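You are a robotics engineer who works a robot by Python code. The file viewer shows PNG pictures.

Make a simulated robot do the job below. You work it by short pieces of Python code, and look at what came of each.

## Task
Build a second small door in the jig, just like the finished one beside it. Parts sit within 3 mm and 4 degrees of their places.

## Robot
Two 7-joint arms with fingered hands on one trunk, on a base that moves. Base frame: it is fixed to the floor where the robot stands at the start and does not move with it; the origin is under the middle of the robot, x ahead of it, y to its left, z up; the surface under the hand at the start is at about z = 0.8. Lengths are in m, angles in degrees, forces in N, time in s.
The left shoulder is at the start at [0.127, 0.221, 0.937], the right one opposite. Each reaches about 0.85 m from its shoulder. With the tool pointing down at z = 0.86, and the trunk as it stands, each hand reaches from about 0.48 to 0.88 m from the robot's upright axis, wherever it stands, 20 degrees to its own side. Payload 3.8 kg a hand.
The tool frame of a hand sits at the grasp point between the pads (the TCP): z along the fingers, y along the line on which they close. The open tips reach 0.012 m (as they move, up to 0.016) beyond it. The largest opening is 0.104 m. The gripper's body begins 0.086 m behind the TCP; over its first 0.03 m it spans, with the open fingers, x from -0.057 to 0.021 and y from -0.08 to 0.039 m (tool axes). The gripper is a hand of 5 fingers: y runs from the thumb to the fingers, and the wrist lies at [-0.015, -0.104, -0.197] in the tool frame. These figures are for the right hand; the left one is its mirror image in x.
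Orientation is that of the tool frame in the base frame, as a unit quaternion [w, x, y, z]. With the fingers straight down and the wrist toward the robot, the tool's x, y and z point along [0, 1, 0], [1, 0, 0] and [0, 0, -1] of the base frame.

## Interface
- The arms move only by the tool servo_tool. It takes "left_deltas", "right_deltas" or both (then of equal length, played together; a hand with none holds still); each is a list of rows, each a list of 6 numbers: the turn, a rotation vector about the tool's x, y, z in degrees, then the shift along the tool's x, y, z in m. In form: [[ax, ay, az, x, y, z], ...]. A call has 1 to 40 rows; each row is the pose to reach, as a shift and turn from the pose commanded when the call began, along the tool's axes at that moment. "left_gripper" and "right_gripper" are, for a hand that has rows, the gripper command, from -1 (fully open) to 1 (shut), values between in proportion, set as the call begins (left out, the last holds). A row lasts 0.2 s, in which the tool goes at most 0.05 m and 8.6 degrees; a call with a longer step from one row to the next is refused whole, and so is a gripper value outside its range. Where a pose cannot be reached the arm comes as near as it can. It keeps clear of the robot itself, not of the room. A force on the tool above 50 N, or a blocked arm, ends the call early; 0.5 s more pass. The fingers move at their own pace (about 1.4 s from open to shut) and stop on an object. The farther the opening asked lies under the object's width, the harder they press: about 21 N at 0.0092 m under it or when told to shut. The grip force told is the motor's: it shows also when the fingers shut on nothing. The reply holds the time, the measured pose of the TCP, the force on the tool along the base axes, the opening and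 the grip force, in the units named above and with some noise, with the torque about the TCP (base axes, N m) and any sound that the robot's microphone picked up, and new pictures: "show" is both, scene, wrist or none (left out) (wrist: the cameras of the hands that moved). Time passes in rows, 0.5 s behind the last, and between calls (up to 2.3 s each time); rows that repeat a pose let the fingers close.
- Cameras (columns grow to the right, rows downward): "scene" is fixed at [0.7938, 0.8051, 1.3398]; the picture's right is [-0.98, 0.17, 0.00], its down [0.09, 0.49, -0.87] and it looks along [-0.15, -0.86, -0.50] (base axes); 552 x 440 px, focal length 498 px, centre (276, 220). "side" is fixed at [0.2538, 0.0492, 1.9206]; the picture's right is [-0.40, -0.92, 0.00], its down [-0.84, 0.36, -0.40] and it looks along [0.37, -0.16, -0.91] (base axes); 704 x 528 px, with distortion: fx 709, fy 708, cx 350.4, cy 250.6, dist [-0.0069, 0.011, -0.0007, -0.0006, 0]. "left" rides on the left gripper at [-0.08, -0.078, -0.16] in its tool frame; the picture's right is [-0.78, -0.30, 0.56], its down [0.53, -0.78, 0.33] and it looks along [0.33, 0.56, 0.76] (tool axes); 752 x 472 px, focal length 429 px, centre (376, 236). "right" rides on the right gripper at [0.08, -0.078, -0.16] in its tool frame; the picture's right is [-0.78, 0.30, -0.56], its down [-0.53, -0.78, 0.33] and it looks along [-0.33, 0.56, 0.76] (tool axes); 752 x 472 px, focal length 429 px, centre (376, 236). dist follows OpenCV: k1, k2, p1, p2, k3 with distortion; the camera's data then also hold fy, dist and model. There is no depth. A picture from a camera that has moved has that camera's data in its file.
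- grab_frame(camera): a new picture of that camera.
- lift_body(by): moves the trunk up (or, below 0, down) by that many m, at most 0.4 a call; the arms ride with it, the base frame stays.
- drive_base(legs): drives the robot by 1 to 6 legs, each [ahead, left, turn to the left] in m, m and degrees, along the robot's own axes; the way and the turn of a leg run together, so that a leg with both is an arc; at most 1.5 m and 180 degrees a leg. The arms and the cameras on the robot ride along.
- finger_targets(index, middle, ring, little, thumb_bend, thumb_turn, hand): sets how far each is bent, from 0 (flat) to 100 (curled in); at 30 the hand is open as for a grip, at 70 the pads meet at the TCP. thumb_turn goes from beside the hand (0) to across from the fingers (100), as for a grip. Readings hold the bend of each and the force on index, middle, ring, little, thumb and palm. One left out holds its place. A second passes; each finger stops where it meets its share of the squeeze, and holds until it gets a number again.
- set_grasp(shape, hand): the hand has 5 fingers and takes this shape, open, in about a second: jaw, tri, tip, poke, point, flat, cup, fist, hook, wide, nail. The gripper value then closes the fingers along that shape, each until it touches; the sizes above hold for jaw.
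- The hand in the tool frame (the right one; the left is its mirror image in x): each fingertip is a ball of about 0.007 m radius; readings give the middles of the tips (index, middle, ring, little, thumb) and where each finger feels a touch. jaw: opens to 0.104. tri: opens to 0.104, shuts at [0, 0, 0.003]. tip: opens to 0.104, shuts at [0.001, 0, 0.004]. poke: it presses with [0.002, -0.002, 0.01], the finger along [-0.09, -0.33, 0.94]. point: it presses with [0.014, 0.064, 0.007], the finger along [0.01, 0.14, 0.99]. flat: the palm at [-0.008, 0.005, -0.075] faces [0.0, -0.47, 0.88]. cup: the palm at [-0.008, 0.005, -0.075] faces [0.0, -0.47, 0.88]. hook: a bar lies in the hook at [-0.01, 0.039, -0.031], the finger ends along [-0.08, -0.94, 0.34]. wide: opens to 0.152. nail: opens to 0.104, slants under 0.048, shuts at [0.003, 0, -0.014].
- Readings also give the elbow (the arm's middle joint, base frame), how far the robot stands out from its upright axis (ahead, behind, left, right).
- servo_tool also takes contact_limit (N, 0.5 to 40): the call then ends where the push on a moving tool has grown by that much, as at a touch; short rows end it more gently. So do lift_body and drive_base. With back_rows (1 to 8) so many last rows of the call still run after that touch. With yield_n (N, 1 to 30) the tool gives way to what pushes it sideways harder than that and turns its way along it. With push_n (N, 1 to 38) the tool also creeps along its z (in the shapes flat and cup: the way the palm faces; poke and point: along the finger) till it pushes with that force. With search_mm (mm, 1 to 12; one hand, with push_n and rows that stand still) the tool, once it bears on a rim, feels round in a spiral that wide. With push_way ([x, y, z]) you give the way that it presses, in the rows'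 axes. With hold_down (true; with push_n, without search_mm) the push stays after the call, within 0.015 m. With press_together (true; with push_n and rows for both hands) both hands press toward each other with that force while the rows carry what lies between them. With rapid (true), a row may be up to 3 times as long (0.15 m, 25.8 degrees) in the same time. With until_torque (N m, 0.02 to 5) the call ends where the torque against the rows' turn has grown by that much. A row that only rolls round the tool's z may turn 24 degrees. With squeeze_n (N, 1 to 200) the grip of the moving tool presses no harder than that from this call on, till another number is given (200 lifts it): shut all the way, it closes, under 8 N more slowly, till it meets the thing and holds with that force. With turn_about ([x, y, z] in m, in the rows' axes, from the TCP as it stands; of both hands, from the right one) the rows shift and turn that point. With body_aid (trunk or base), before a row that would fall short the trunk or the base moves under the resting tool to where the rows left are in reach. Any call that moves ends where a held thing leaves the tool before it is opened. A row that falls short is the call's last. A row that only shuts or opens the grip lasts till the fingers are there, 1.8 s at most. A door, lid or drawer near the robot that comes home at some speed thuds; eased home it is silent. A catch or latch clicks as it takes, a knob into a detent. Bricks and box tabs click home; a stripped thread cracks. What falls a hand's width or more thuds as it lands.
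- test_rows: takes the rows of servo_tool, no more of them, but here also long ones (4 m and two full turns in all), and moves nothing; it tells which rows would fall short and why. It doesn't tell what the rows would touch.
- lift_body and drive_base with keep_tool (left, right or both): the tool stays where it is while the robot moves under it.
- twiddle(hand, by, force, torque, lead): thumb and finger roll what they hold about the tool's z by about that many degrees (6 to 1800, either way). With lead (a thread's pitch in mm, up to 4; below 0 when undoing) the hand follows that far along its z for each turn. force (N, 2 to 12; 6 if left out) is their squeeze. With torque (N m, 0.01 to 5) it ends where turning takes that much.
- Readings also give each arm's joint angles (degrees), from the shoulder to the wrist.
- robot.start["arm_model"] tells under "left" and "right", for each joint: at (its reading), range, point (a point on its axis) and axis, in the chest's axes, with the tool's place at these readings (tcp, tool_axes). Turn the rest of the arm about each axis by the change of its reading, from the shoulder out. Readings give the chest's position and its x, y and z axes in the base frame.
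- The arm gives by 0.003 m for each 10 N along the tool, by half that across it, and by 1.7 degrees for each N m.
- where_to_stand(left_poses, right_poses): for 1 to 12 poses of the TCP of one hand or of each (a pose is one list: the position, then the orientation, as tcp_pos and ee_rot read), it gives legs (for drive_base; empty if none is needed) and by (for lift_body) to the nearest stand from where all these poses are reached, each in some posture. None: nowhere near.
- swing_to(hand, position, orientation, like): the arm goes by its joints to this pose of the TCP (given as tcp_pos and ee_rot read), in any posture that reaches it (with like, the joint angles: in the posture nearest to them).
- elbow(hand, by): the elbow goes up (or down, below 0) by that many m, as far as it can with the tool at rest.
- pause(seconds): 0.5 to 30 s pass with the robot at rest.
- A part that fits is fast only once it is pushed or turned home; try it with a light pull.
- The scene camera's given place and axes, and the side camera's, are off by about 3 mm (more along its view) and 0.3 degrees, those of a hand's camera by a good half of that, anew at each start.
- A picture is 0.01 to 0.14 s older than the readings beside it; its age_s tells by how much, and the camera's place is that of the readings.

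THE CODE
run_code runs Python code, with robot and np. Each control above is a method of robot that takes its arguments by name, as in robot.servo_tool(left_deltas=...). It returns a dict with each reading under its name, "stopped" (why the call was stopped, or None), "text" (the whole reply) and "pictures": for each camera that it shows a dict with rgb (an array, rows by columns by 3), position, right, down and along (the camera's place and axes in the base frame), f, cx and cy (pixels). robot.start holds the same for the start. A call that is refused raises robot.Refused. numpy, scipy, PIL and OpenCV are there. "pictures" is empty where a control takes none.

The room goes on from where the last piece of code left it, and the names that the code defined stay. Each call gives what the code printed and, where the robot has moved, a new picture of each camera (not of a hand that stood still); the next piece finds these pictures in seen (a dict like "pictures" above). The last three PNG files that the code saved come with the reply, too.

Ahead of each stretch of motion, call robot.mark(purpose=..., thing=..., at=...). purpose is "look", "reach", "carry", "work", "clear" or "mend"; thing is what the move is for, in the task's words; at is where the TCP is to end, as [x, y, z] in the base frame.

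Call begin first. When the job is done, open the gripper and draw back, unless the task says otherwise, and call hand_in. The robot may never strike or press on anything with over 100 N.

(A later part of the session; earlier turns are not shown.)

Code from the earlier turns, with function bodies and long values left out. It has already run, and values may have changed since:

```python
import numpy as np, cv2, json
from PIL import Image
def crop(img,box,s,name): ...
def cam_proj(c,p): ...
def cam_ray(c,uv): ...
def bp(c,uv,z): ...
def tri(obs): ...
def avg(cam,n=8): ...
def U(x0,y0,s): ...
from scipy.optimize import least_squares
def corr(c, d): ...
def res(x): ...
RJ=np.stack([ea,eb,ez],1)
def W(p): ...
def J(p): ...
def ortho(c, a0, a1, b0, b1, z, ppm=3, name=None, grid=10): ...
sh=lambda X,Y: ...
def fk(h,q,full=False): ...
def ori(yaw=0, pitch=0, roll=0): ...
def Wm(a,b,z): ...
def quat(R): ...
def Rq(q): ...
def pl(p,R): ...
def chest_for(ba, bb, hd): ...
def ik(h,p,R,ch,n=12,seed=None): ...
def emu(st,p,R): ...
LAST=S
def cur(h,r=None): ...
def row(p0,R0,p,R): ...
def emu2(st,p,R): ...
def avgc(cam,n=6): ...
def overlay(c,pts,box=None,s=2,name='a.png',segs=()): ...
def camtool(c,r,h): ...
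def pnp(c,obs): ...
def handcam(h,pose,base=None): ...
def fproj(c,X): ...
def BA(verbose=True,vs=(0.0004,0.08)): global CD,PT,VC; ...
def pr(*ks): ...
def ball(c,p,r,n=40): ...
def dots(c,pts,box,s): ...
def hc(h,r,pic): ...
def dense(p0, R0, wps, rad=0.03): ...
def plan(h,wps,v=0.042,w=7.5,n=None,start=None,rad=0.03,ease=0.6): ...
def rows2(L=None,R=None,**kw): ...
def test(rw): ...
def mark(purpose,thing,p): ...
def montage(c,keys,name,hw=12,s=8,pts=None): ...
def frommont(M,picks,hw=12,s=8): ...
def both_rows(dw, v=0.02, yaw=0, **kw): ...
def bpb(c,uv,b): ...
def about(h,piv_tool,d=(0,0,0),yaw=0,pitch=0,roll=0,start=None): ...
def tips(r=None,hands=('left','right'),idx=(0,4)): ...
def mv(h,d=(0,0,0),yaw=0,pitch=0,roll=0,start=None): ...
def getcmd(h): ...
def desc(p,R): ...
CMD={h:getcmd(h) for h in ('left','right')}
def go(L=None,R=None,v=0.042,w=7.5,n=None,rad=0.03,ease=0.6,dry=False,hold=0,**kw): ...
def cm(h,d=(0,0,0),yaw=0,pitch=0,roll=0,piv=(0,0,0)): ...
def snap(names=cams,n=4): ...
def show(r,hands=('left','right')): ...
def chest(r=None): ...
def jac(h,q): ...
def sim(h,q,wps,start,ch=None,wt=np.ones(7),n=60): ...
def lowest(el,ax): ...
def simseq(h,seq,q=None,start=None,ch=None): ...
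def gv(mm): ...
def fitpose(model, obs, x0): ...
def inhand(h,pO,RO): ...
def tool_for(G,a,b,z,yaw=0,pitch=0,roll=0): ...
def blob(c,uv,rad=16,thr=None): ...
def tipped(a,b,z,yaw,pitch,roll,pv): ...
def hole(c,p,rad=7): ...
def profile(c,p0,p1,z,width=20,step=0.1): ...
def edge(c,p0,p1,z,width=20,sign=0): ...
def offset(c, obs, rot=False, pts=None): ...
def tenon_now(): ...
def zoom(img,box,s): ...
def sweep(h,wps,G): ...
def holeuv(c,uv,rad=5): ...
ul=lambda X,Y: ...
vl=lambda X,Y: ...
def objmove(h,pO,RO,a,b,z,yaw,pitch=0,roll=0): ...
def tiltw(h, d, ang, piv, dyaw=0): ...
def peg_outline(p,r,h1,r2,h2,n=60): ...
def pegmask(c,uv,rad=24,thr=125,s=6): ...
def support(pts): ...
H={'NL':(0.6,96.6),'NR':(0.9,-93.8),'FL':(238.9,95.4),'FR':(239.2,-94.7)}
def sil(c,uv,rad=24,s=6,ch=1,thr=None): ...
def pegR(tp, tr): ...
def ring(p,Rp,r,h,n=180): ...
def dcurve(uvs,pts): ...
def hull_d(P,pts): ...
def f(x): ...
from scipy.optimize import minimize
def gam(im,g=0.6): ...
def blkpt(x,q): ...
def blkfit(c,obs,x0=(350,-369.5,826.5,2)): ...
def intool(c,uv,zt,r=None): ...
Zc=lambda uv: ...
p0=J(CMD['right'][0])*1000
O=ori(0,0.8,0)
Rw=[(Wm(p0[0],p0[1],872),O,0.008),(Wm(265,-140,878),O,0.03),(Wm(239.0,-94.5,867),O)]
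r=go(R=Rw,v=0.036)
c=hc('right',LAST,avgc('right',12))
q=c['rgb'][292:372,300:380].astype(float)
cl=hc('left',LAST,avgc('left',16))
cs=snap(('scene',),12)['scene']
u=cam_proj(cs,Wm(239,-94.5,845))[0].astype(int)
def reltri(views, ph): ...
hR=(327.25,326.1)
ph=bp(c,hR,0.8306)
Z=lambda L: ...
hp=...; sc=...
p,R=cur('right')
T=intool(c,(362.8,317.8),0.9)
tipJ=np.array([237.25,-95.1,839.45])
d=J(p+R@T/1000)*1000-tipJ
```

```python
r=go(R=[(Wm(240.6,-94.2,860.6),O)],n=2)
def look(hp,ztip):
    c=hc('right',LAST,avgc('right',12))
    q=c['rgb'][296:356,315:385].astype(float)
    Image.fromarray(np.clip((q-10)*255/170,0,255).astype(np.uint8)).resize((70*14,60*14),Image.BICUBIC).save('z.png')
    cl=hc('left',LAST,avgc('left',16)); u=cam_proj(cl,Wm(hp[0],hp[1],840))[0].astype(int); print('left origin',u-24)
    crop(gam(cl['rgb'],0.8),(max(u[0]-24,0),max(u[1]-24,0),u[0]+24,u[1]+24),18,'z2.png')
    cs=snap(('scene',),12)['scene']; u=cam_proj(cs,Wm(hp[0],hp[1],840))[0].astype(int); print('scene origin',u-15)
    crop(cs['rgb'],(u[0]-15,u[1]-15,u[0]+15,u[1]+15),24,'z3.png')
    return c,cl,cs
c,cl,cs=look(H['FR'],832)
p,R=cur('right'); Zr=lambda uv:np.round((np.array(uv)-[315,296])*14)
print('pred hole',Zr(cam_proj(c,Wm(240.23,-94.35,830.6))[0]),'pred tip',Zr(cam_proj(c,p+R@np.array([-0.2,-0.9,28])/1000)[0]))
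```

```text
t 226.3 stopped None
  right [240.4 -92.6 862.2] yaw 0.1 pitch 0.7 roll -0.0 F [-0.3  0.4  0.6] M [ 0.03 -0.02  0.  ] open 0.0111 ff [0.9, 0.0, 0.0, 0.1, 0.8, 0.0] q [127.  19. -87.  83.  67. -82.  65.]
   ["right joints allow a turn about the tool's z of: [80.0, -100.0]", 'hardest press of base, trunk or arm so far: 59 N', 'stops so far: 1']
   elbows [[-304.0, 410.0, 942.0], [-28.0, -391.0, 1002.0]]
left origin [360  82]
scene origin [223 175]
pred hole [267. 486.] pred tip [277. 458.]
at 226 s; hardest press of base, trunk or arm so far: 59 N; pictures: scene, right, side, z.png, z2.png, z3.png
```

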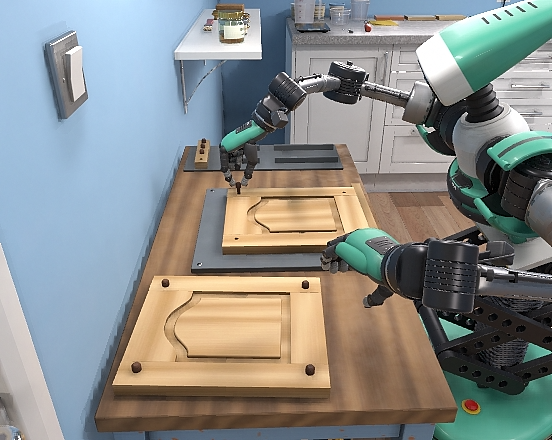

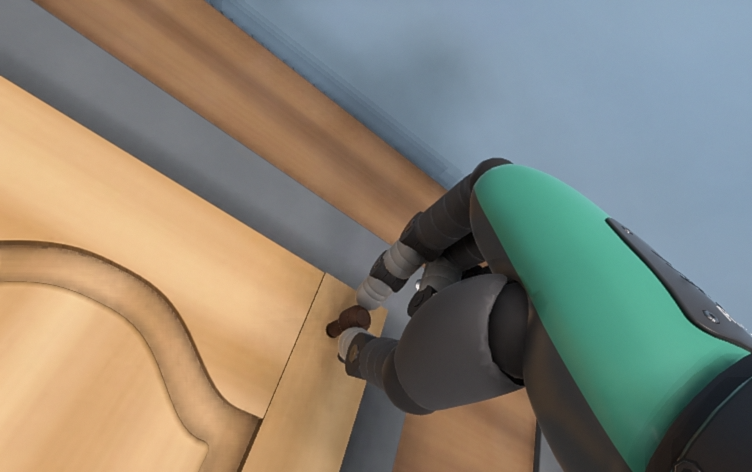

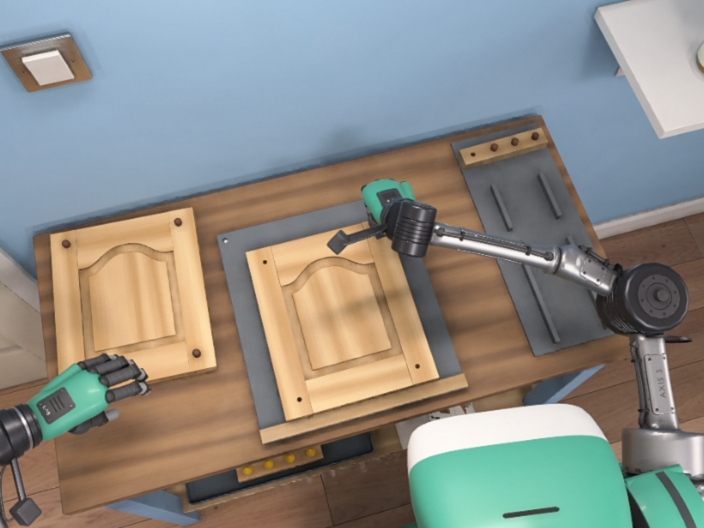

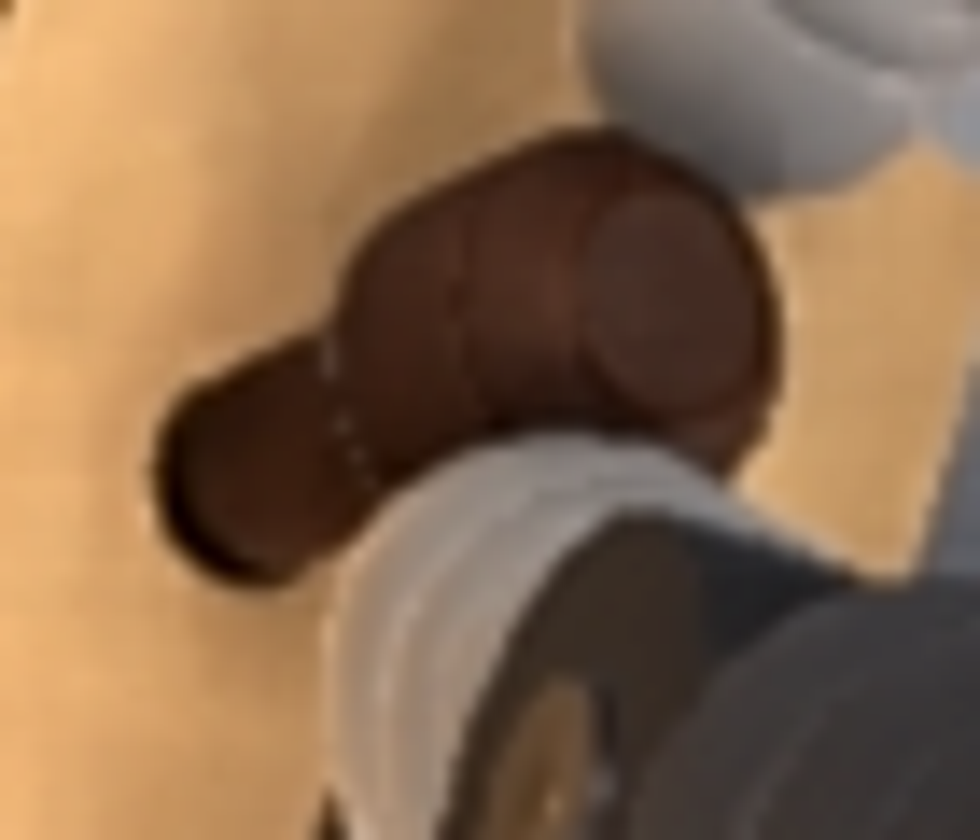

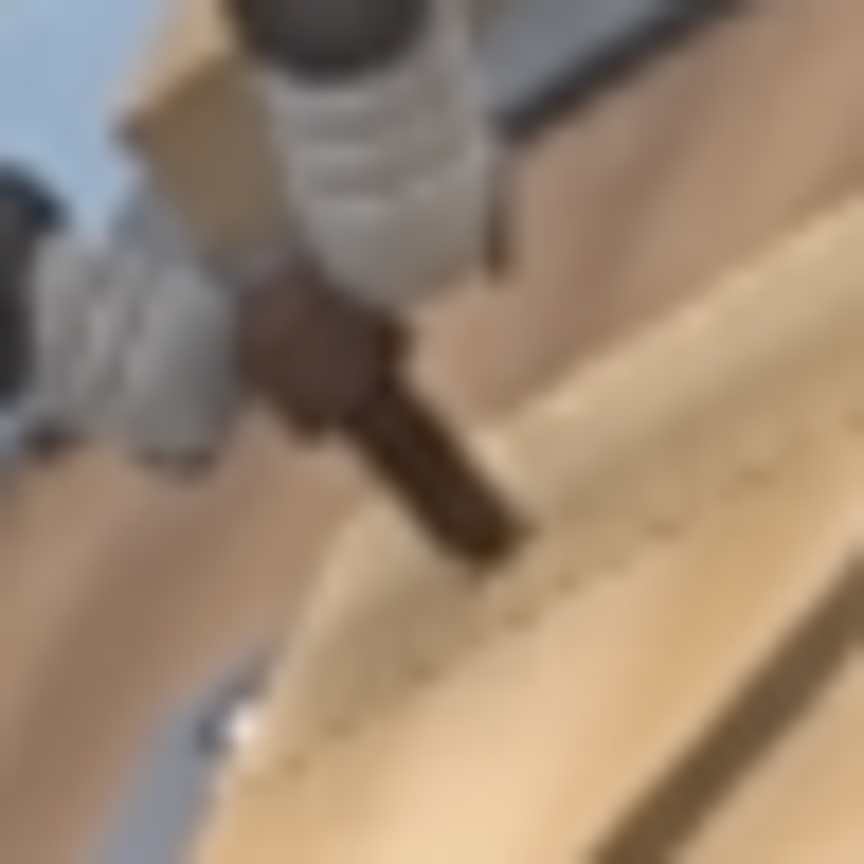

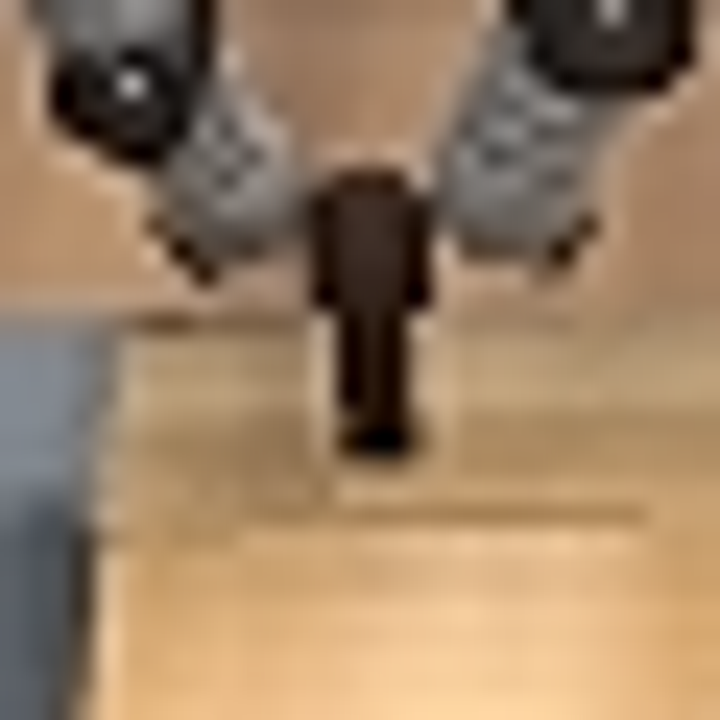

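```python
def tipoff(c,huv,tip_tool,zs=830.6):
    # hole (from its pixel) less the peg's end, jig mm, and the end's height
    p,R=cur('right'); t=J(p+R@np.array(tip_tool)/1000)*1000; h=J(bp(c,huv,zs/1000))*1000
    print('hole',np.round(h,2),'end',np.round(t,2),'to go',np.round(h-t,2)); return h-t
TT=(-0.2,-0.9,28.0)
tipoff(c,(315+255/14,296+485/14),TT)
r=go(R=[cm('right',(0.1,-0.9,-1.6))],n=2)
c,cl,cs=look(H['FR'],832)
p,R=cur('right')
print('pred hole',Zr(cam_proj(c,Wm(240.23,-94.35,830.6))[0]),'pred tip',Zr(cam_proj(c,p+R@np.array(TT)/1000)[0]))
```

```text
hole [240.05 -93.91 830.6 ] end [239.85 -92.8  834.19] to go [ 0.19 -1.11 -3.59]
t 227.0 stopped None
  right [240.5 -94.4 859.1] yaw 0.0 pitch 0.9 roll -0.0 F [ 1.2  0.1 -0.5] M [-0.01  0.02  0.01] open 0.0109 ff [0.8, 0.0, 0.1, 0.0, 0.9, 0.0] q [127.  19. -87.  83.  67. -82.  65.]
   ["right joints allow a turn about the tool's z of: [80.0, -110.0]", 'hardest press of base, trunk or arm so far: 59 N', 'stops so far: 1']
   elbows [[-304.0, 410.0, 942.0], [-30.0, -391.0, 1000.0]]
left origin [360  82]
scene origin [223 175]
pred hole [266. 453.] pred tip [277. 458.]
at 227 s; hardest press of base, trunk or arm so far: 59 N; pictures: scene, side, z.png, z2.png, z3.png
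```

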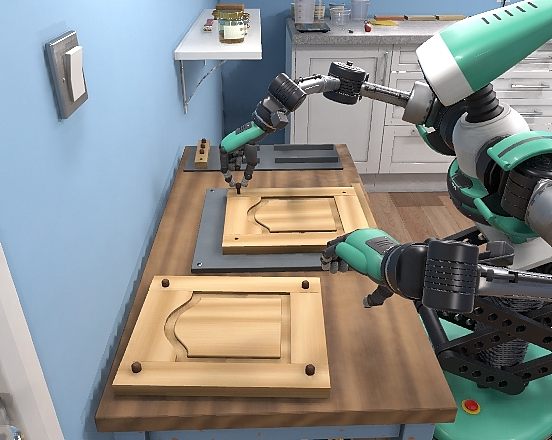

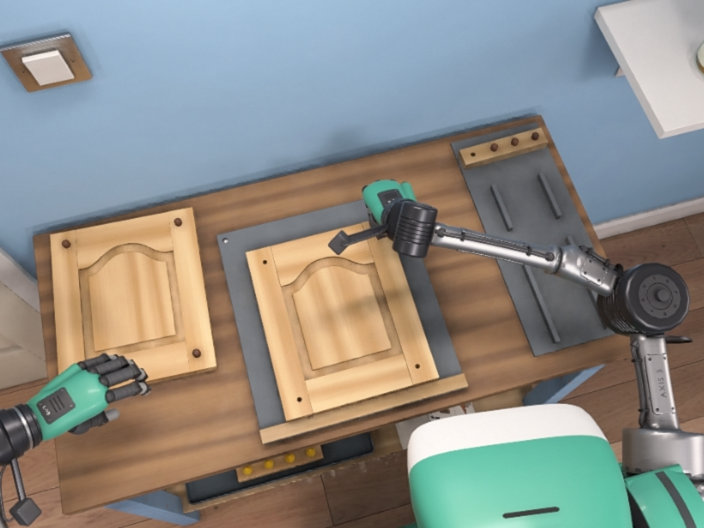

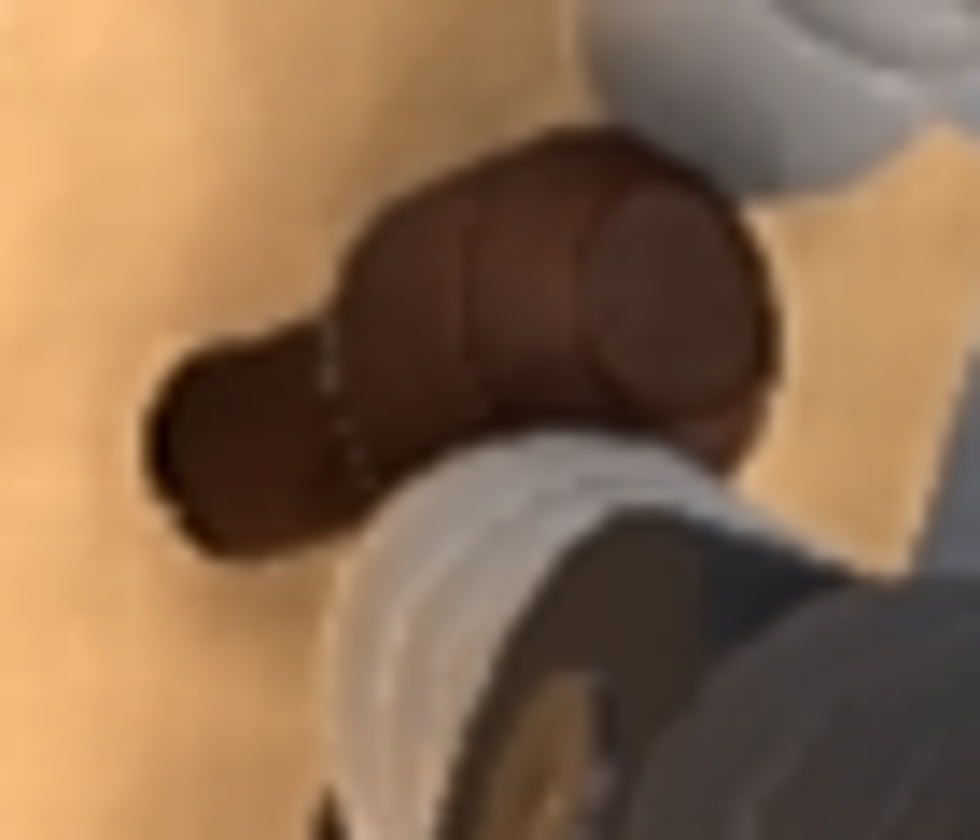

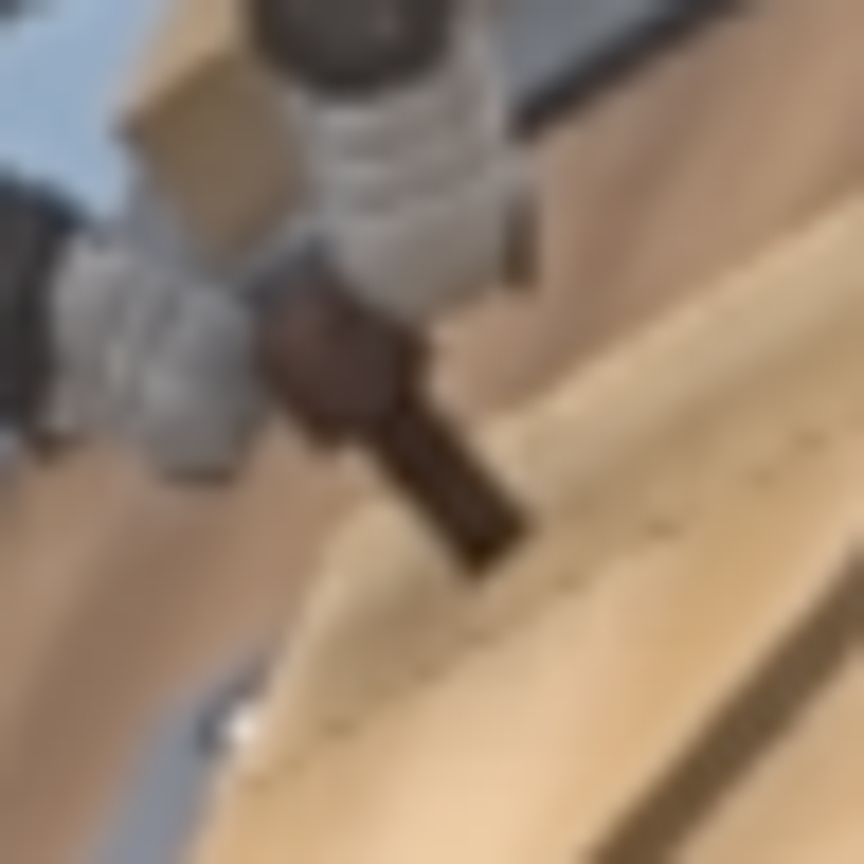

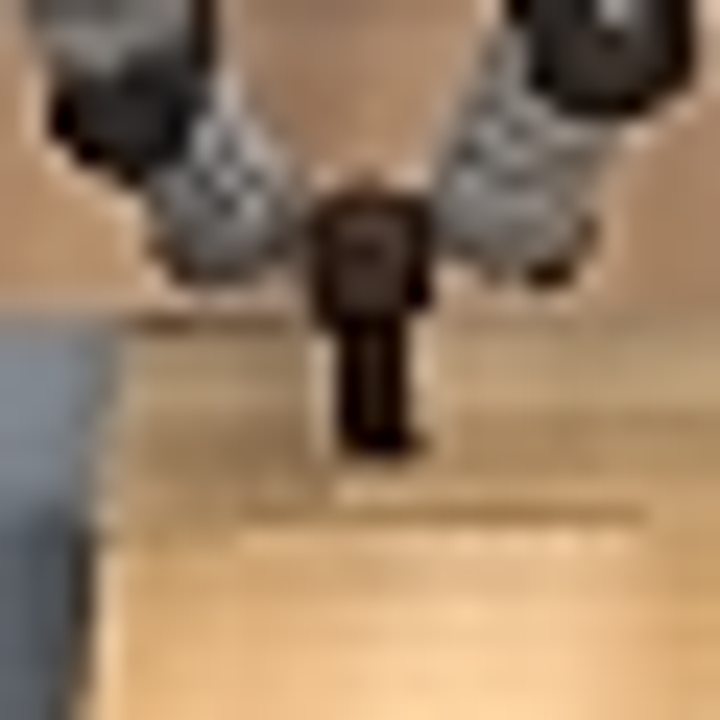

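```python
d=tipoff(c,(315+243/14,296+441/14),TT)
p0=J(CMD['right'][0])*1000; print(p0)
rows=[row(*CMD['right'],Wm(*(p0+np.array(x))),CMD['right'][1]) for x in ((0,1.0,0),(0,1.0,-0.6),(0,1.0,-1.8),(0,1.0,-3.4))]
r=robot.servo_tool(right_deltas=rows); show(r,['right']); CMD['right']=(Wm(*(p0+[0,1.0,-3.4])),CMD['right'][1])
c,cl,cs=look(H['FR'],832)
p,R=cur('right'); tips(hands=('right',))
print('pred hole',Zr(cam_proj(c,Wm(240.23,-94.35,830.6))[0]),'pred tip',Zr(cam_proj(c,p+R@np.array(TT)/1000)[0]))
```

```text
hole [240.21 -93.34 830.6 ] end [240.08 -94.59 831.09] to go [ 0.12  1.25 -0.49]
[240.7 -95.1 859. ]
t 228.1 stopped None
  right [241.5 -93.6 856.3] yaw 0.0 pitch 0.9 roll -0.0 F [-0.3 -0.1  2.9] M [ 0.03 -0.02  0.  ] open 0.0114 ff [2.0, 0.0, 0.1, 0.0, 0.8, 0.0] q [127.  19. -87.  83.  66. -82.  65.]
   ["right joints allow a turn about the tool's z of: [80.0, -110.0]", 'hardest press of base, trunk or arm so far: 59 N', 'stops so far: 1']
   elbows [[-308.0, 414.0, 945.0], [-29.0, -391.0, 998.0]]
left origin [360  82]
scene origin [223 175]
    right 0 tip [253.7 -92.7 853.9] touch [248.6 -92.5 849.6] bend 67.0
    right 4 tip [230.6 -93.8 853.6] touch [236.5 -93.7 850.4] bend 66.0
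pred hole [312. 474.] pred tip [277. 458.]
at 228 s; hardest press of base, trunk or arm so far: 59 N; pictures: scene, side, z.png, z2.png, z3.png
```

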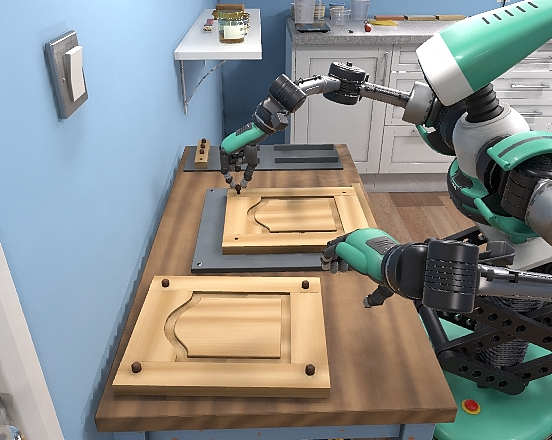

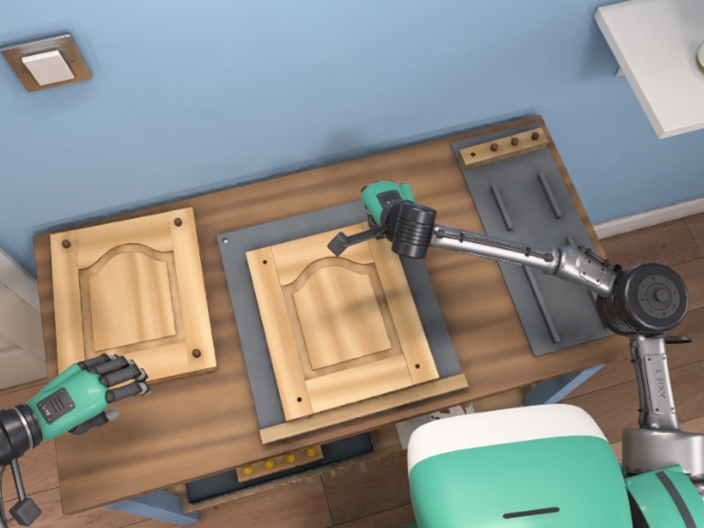

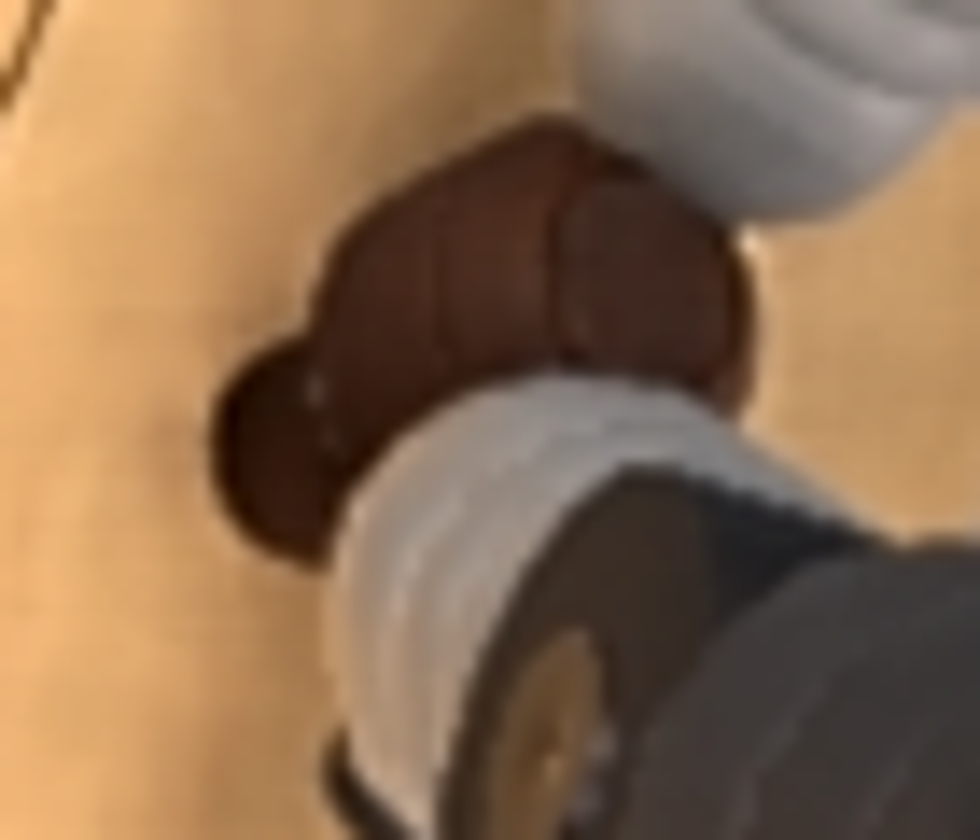

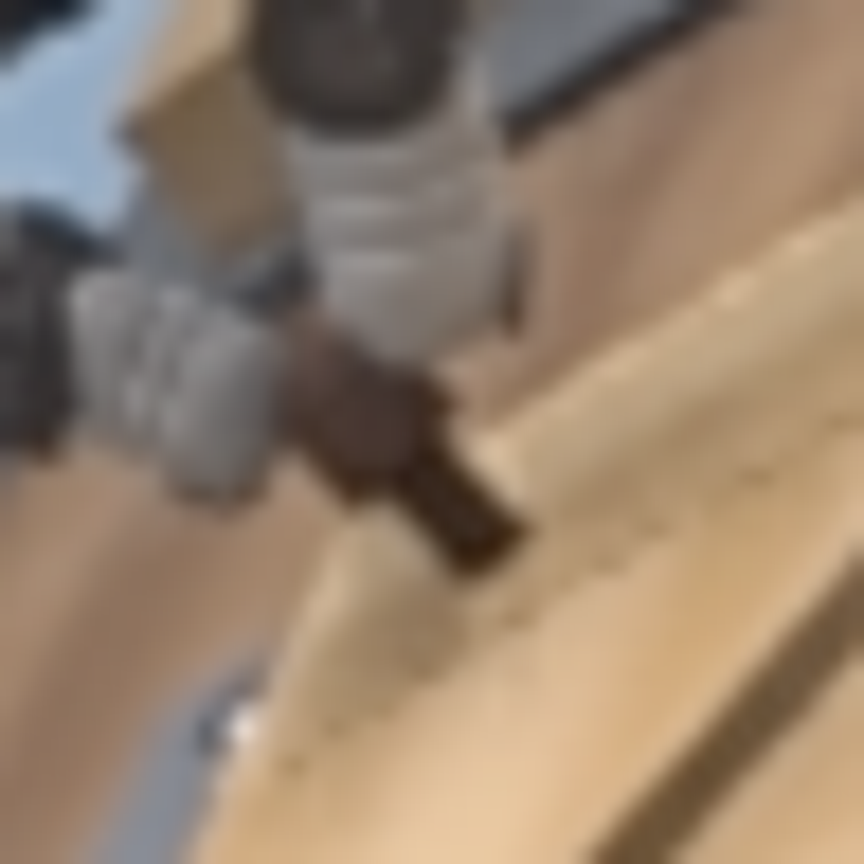

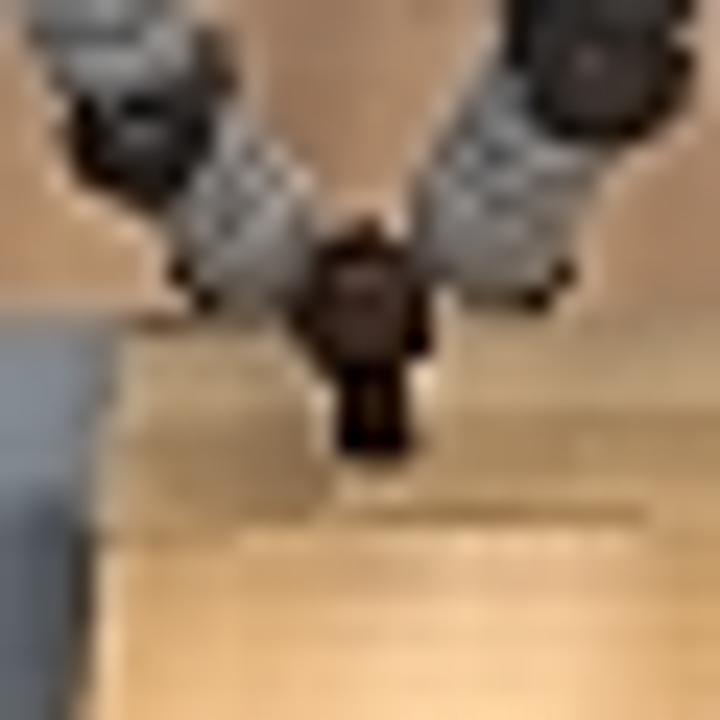

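```python
hR=(315+316/14,296+455/14); ph=bp(c,hR,0.8306); print('hole',np.round(J(ph)*1000,2))
Z=lambda L:np.array(L)/14+[315,296]
base=Z([(308,335),(320,275),(345,232),(330,440)]); edge_=Z([(440,230),(440,290),(455,345)]); top=Z([(575,205),(556,270),(570,335),(730,300)])
silp=Z([(308,335),(320,275),(345,232),(420,175),(500,130),(550,116),(752,270),(755,350),(745,410)])
def f(x):
    p=Wm(*x[:3]); Rp=pegR(x[3],x[4])
    r0,r1,r2=[cam_proj(c,ring(p,Rp,r,h,360)) for r,h in((6.5,0),(6.5,7.5),(3.65,11))]
    ax=Rp[:,2]; q=p+ax*(0.8306-p[2])/ax[2]
    return np.r_[dcurve(r0,base),0.5*dcurve(r1,edge_),dcurve(r2,top),hull_d(np.r_[r0,r1,r2],silp),(J(q)[:2]-J(ph)[:2])*1000/0.4]
for z in (840.6,841.8,843):
    g=lambda y:(f([y[0],y[1],z,y[2],y[3]])**2).sum(); y0=np.array([241.5,-94,5,0])
    s=minimize(g,y0,method='Nelder-Mead',options=dict(xatol=0.01,fatol=1e-3,initial_simplex=y0+np.r_[np.zeros((1,4)),np.diag([1,1,4,4])])); print(z,np.round(s.x,1),round(s.fun,2))
print(reltri([(c,hR,(315+648/14,296+283/14),1),(cl,(387.9,112.5),(360+325/18,82+370/18),0.7),(cs,(239.1,193.55),(223+360/24,175+255/24),0.7)],ph))
print(reltri([(c,hR,(315+648/14,296+283/14),0.01),(cl,(387.9,112.5),(360+400/18,82+452/18),0.7),(cs,(239.1,193.55),(223+365/24,175+335/24),0.7)],ph))
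```

```text
hole [240.92 -94.22 830.6 ]
840.6 [242.  -94.2   5.7   0.5] 3.26
841.8 [241.7 -93.8   3.9   1.7] 2.71
843 [241.4 -93.4   2.3   2.8] 3.94
(array([ 2.4949, -0.4303, 19.8229]), array([-0.02,  0.03, -0.04, -0.04, -0.23, -0.04]))
(array([ 1.723 , -0.2424, 11.1219]), array([-0.11,  0.05, -0.01, -0.06, -0.03,  0.09]))
at 228 s; hardest press of base, trunk or arm so far: 59 N; pictures: none, as the robot has not moved
```

```python
p0=J(CMD['right'][0])*1000
mark('work','first peg',Wm(239,-94.2,843))
rows=[row(*CMD['right'],Wm(*(p0+np.array(x))),CMD['right'][1]) for x in ((-1.0,0,0),(-1.9,0,0),(-2.0,0,0),(-2.0,0,0),(-2.0,0,0))]
r=robot.servo_tool(right_deltas=rows,push_n=4); show(r,['right']); CMD['right']=getcmd('right'); print(desc(*CMD['right']))
c,cl,cs=look(H['FR'],832); tips(hands=('right',))
```

```text
t 229.4 stopped None
  right [239.7 -94.4 854.7] yaw 0.1 pitch 1.0 roll 0.1 F [ 1.5 -0.3  3.4] M [0.03 0.02 0.  ] open 0.0118 ff [2.2, 0.0, 0.1, 0.0, 1.7, 0.0] q [126.  19. -87.  84.  66. -82.  65.]
   ["right joints allow a turn about the tool's z of: [80.0, -110.0]", 'hardest press of base, trunk or arm so far: 59 N', 'stops so far: 1']
   elbows [[-306.0, 414.0, 944.0], [-29.0, -390.0, 996.0]]
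[239.1 -94.2 853.3] yaw -0.01 pitch 0.80 roll 0.00
left origin [360  82]
scene origin [223 175]
    right 0 tip [251.6 -93.9 851.4] touch [246.8 -93.4 848.6] bend 66.0
    right 4 tip [228.8 -94.6 852. ] touch [233.7 -95.1 848. ] bend 66.0
at 229 s; hardest press of base, trunk or arm so far: 59 N; pictures: scene, side, z.png, z2.png, z3.png
```

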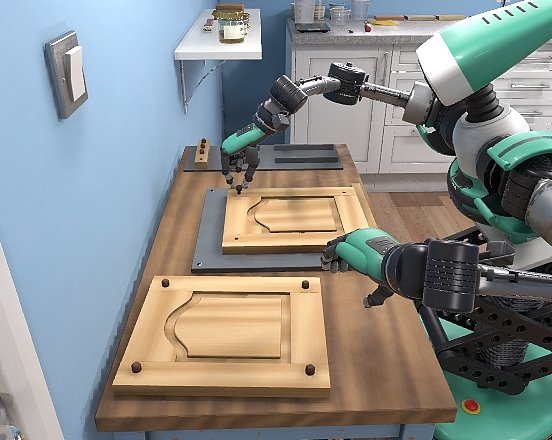

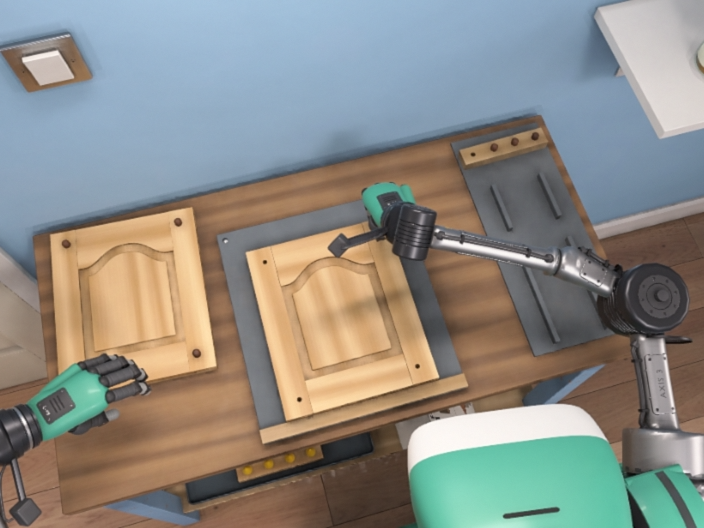

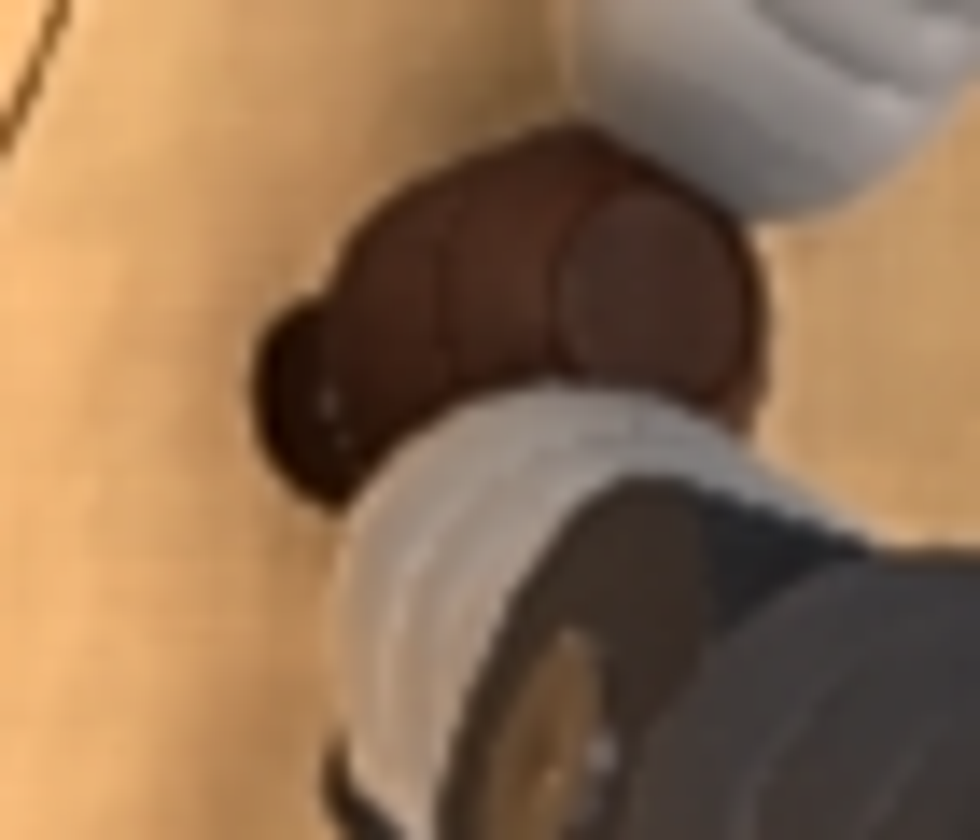

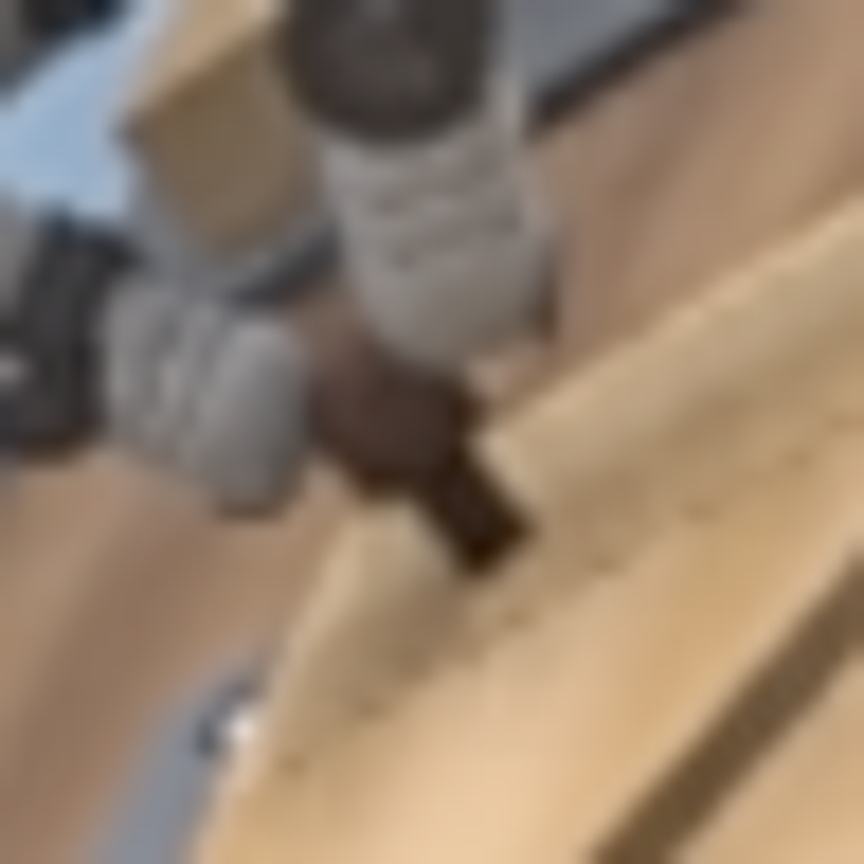

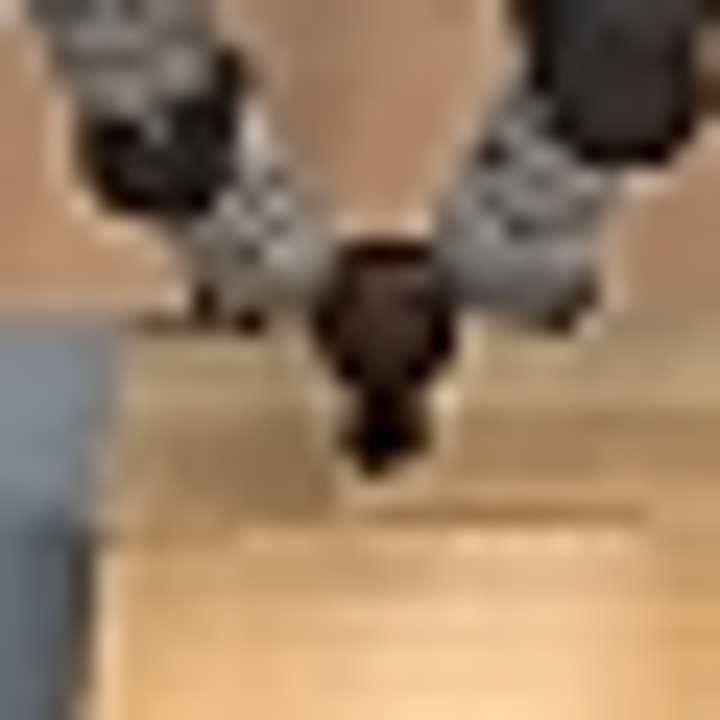

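```python
r=robot.servo_tool(right_deltas=[[0,0,0,0,0,0]]*6,push_n=12,squeeze_n=8,right_gripper=1); show(r,['right']); print(r['text'][-700:]); CMD['right']=getcmd('right'); print(desc(*CMD['right']))
c,cl,cs=look(H['FR'],832); tips(hands=('right',))
```

```text
t 230.8 stopped None
  right [239.8 -94.5 848.7] yaw 0.1 pitch 1.0 roll 0.2 F [ 0.9 -0.6  8.6] M [0.   0.05 0.  ] open 0.0096 ff [6.8, 0.0, 0.0, 0.1, 6.9, 0.0] q [126.  19. -87.  84.  66. -81.  66.]
   ["right joints allow a turn about the tool's z of: [80.0, -110.0]", 'hardest press of base, trunk or arm so far: 59 N', 'stops so far: 1']
   elbows [[-304.0, 413.0, 944.0], [-26.0, -391.0, 998.0]]
11, 0.0035], [-0.0073, -0.0043, -0.0526], [-0.0259, -0.0059, -0.0608], [-0.0356, -0.0068, -0.0666], [0.0006, -0.0105, 0.003]]
right_touch: [[0.0009, 0.0066, 0.0046], -, -, -, [0.0002, -0.0058, 0.0049]]
right_joint angles: [125.8, 19.3, -87.0, 84.3, 65.5, -81.4, 65.8]
right_elbow: [0.4, -0.4543, 0.9977]
right joints allow a turn about the tool's z of: [80.0, -110.0]
trunk travel left (down, up): [-0.05, 0.406]
robot x, y, heading: [0.0355, -0.1095, -8.7]
stands out: [0.713, 0.352, 0.666, 0.355]
chest position: [0.1266, -0.1238, 0.9542]
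chest axes: [[0.9009, -0.1325, -0.4133], [0.1455, 0.9894, -0.0001], [0.4089, -0.0601, 0.9106]]
hardest press of base, trunk or arm so far: 59 N
stops so far: 1
[239.1 -94.4 843.4] yaw -0.01 pitch 0.80 roll 0.00
left origin [359  83]
scene origin [223 175]
    right 0 tip [250.9 -93.5 845.4] touch [246.4 -93.6 844.2] bend 67.0
    right 4 tip [229.3 -93.9 845.5] touch [234.  -94.3 843.7] bend 67.0
at 231 s; hardest press of base, trunk or arm so far: 59 N; pictures: scene, right, side, z.png, z2.png, z3.png
```

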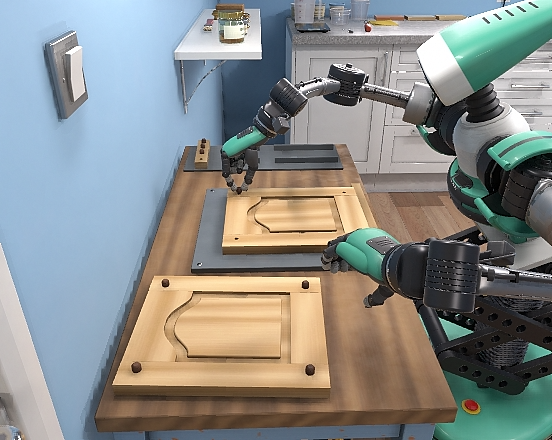

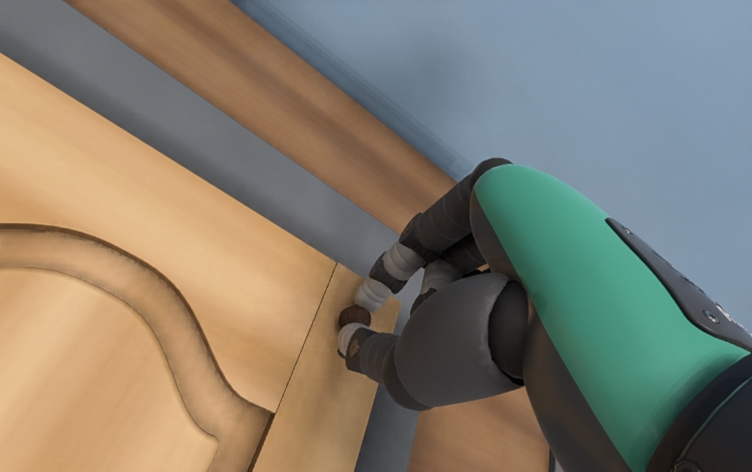

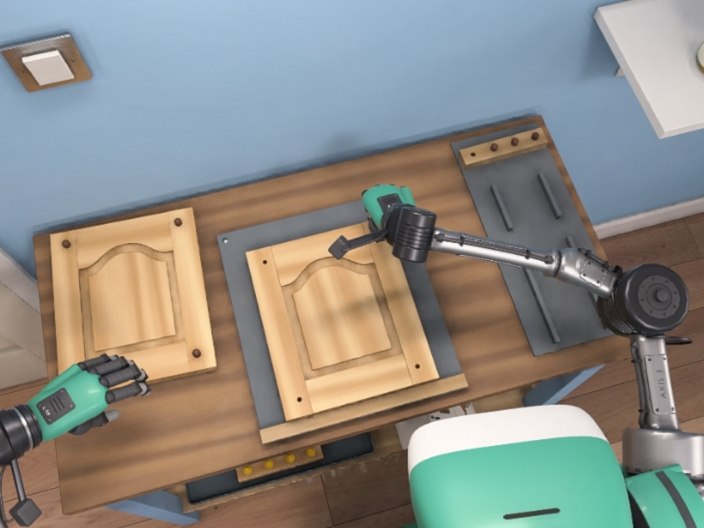

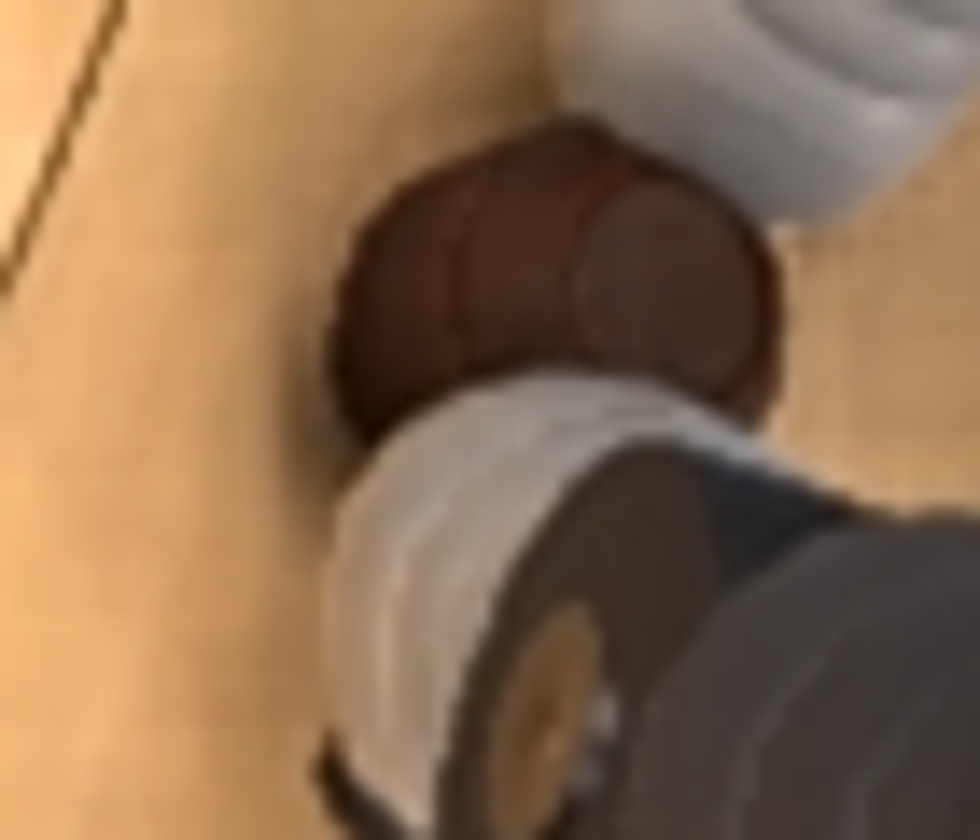

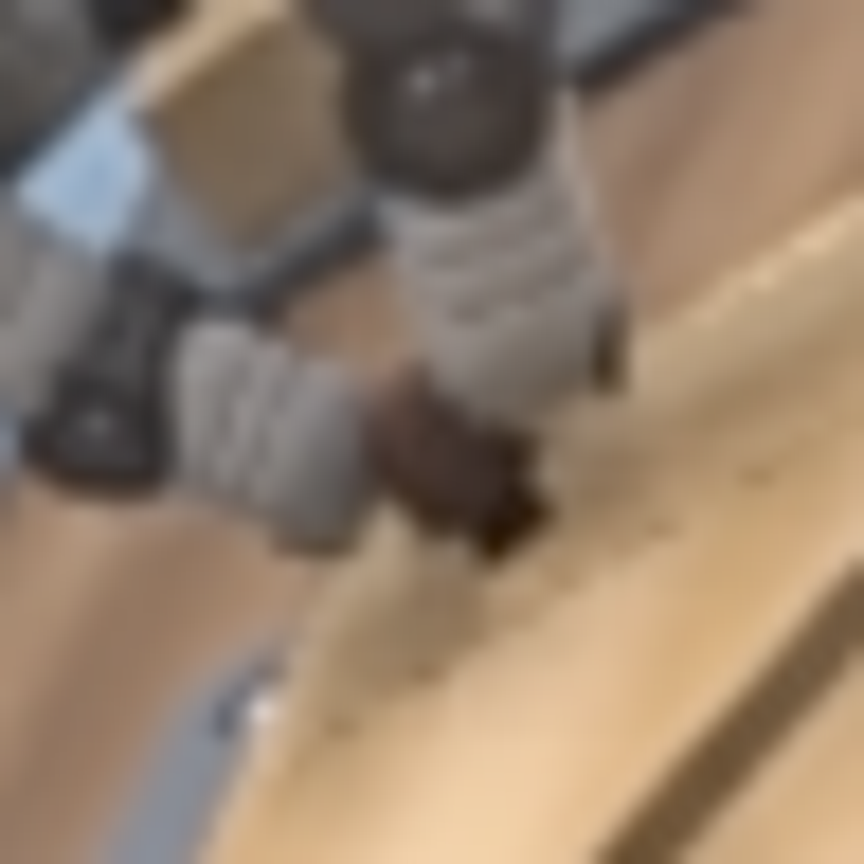

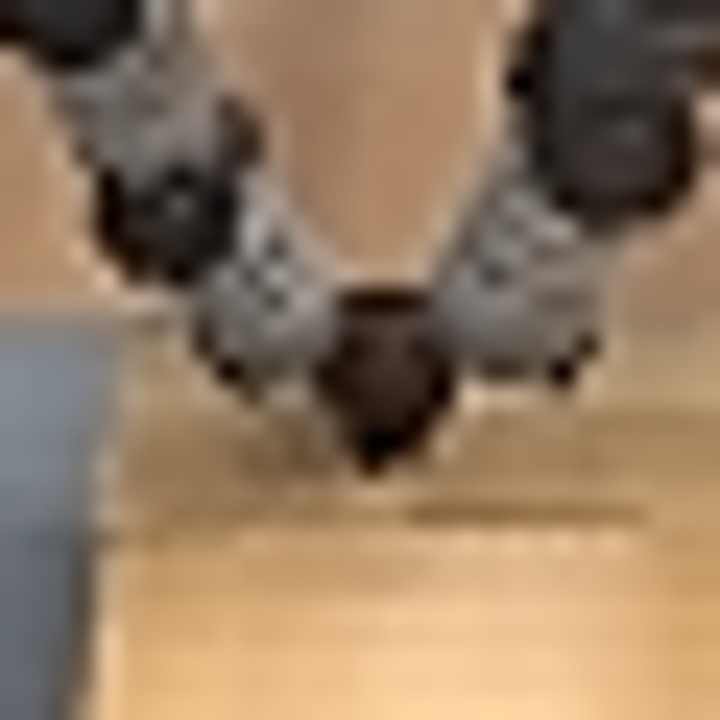

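```python
r=robot.servo_tool(right_deltas=[[0,0,0,0,0,0]]*6,push_n=20,squeeze_n=14); show(r,['right']); print([l for l in r['text'].split('\n') if not l.startswith(('left','right_'))]); CMD['right']=getcmd('right'); print(desc(*CMD['right']))
c,cl,cs=look(H['FR'],832); tips(hands=('right',))
```

```text
t 232.3 stopped None
  right [239.  -93.7 842.4] yaw 0.1 pitch 1.3 roll 0.5 F [-0.1  0.7 19.3] M [0.06 0.1  0.02] open 0.011 ff [16.4, 0.1, 0.0, 0.0, 22.4, 0.1] q [125.  20. -87.  85.  65. -81.  66.]
   ["right joints allow a turn about the tool's z of: [80.0, -110.0]", 'hardest press of base, trunk or arm so far: 59 N', 'stops so far: 1']
   elbows [[-304.0, 413.0, 944.0], [-28.0, -393.0, 993.0]]
['t: 232.3', "right joints allow a turn about the tool's z of: [80.0, -110.0]", 'trunk travel left (down, up): [-0.05, 0.406]', 'robot x, y, heading: [0.0355, -0.1095, -8.7]', 'stands out: [0.713, 0.352, 0.666, 0.356]', 'chest position: [0.1246, -0.1227, 0.9534]', 'chest axes: [[0.9015, -0.1325, -0.4121], [0.1454, 0.9894, 0.0], [0.4077, -0.0599, 0.9112]]', 'hardest press of base, trunk or arm so far: 59 N', 'stops so far: 1']
[239.  -94.7 830.9] yaw -0.01 pitch 0.80 roll -0.00
left origin [360  83]
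scene origin [223 175]
    right 0 tip [251.8 -92.3 838.2] touch [247.2 -92.4 838.4] bend 66.0
    right 4 tip [229.2 -93.3 840.4] touch [230.3 -92.4 835.1] bend 67.0
at 232 s; hardest press of base, trunk or arm so far: 59 N; pictures: scene, right, side, z.png, z2.png, z3.png
```

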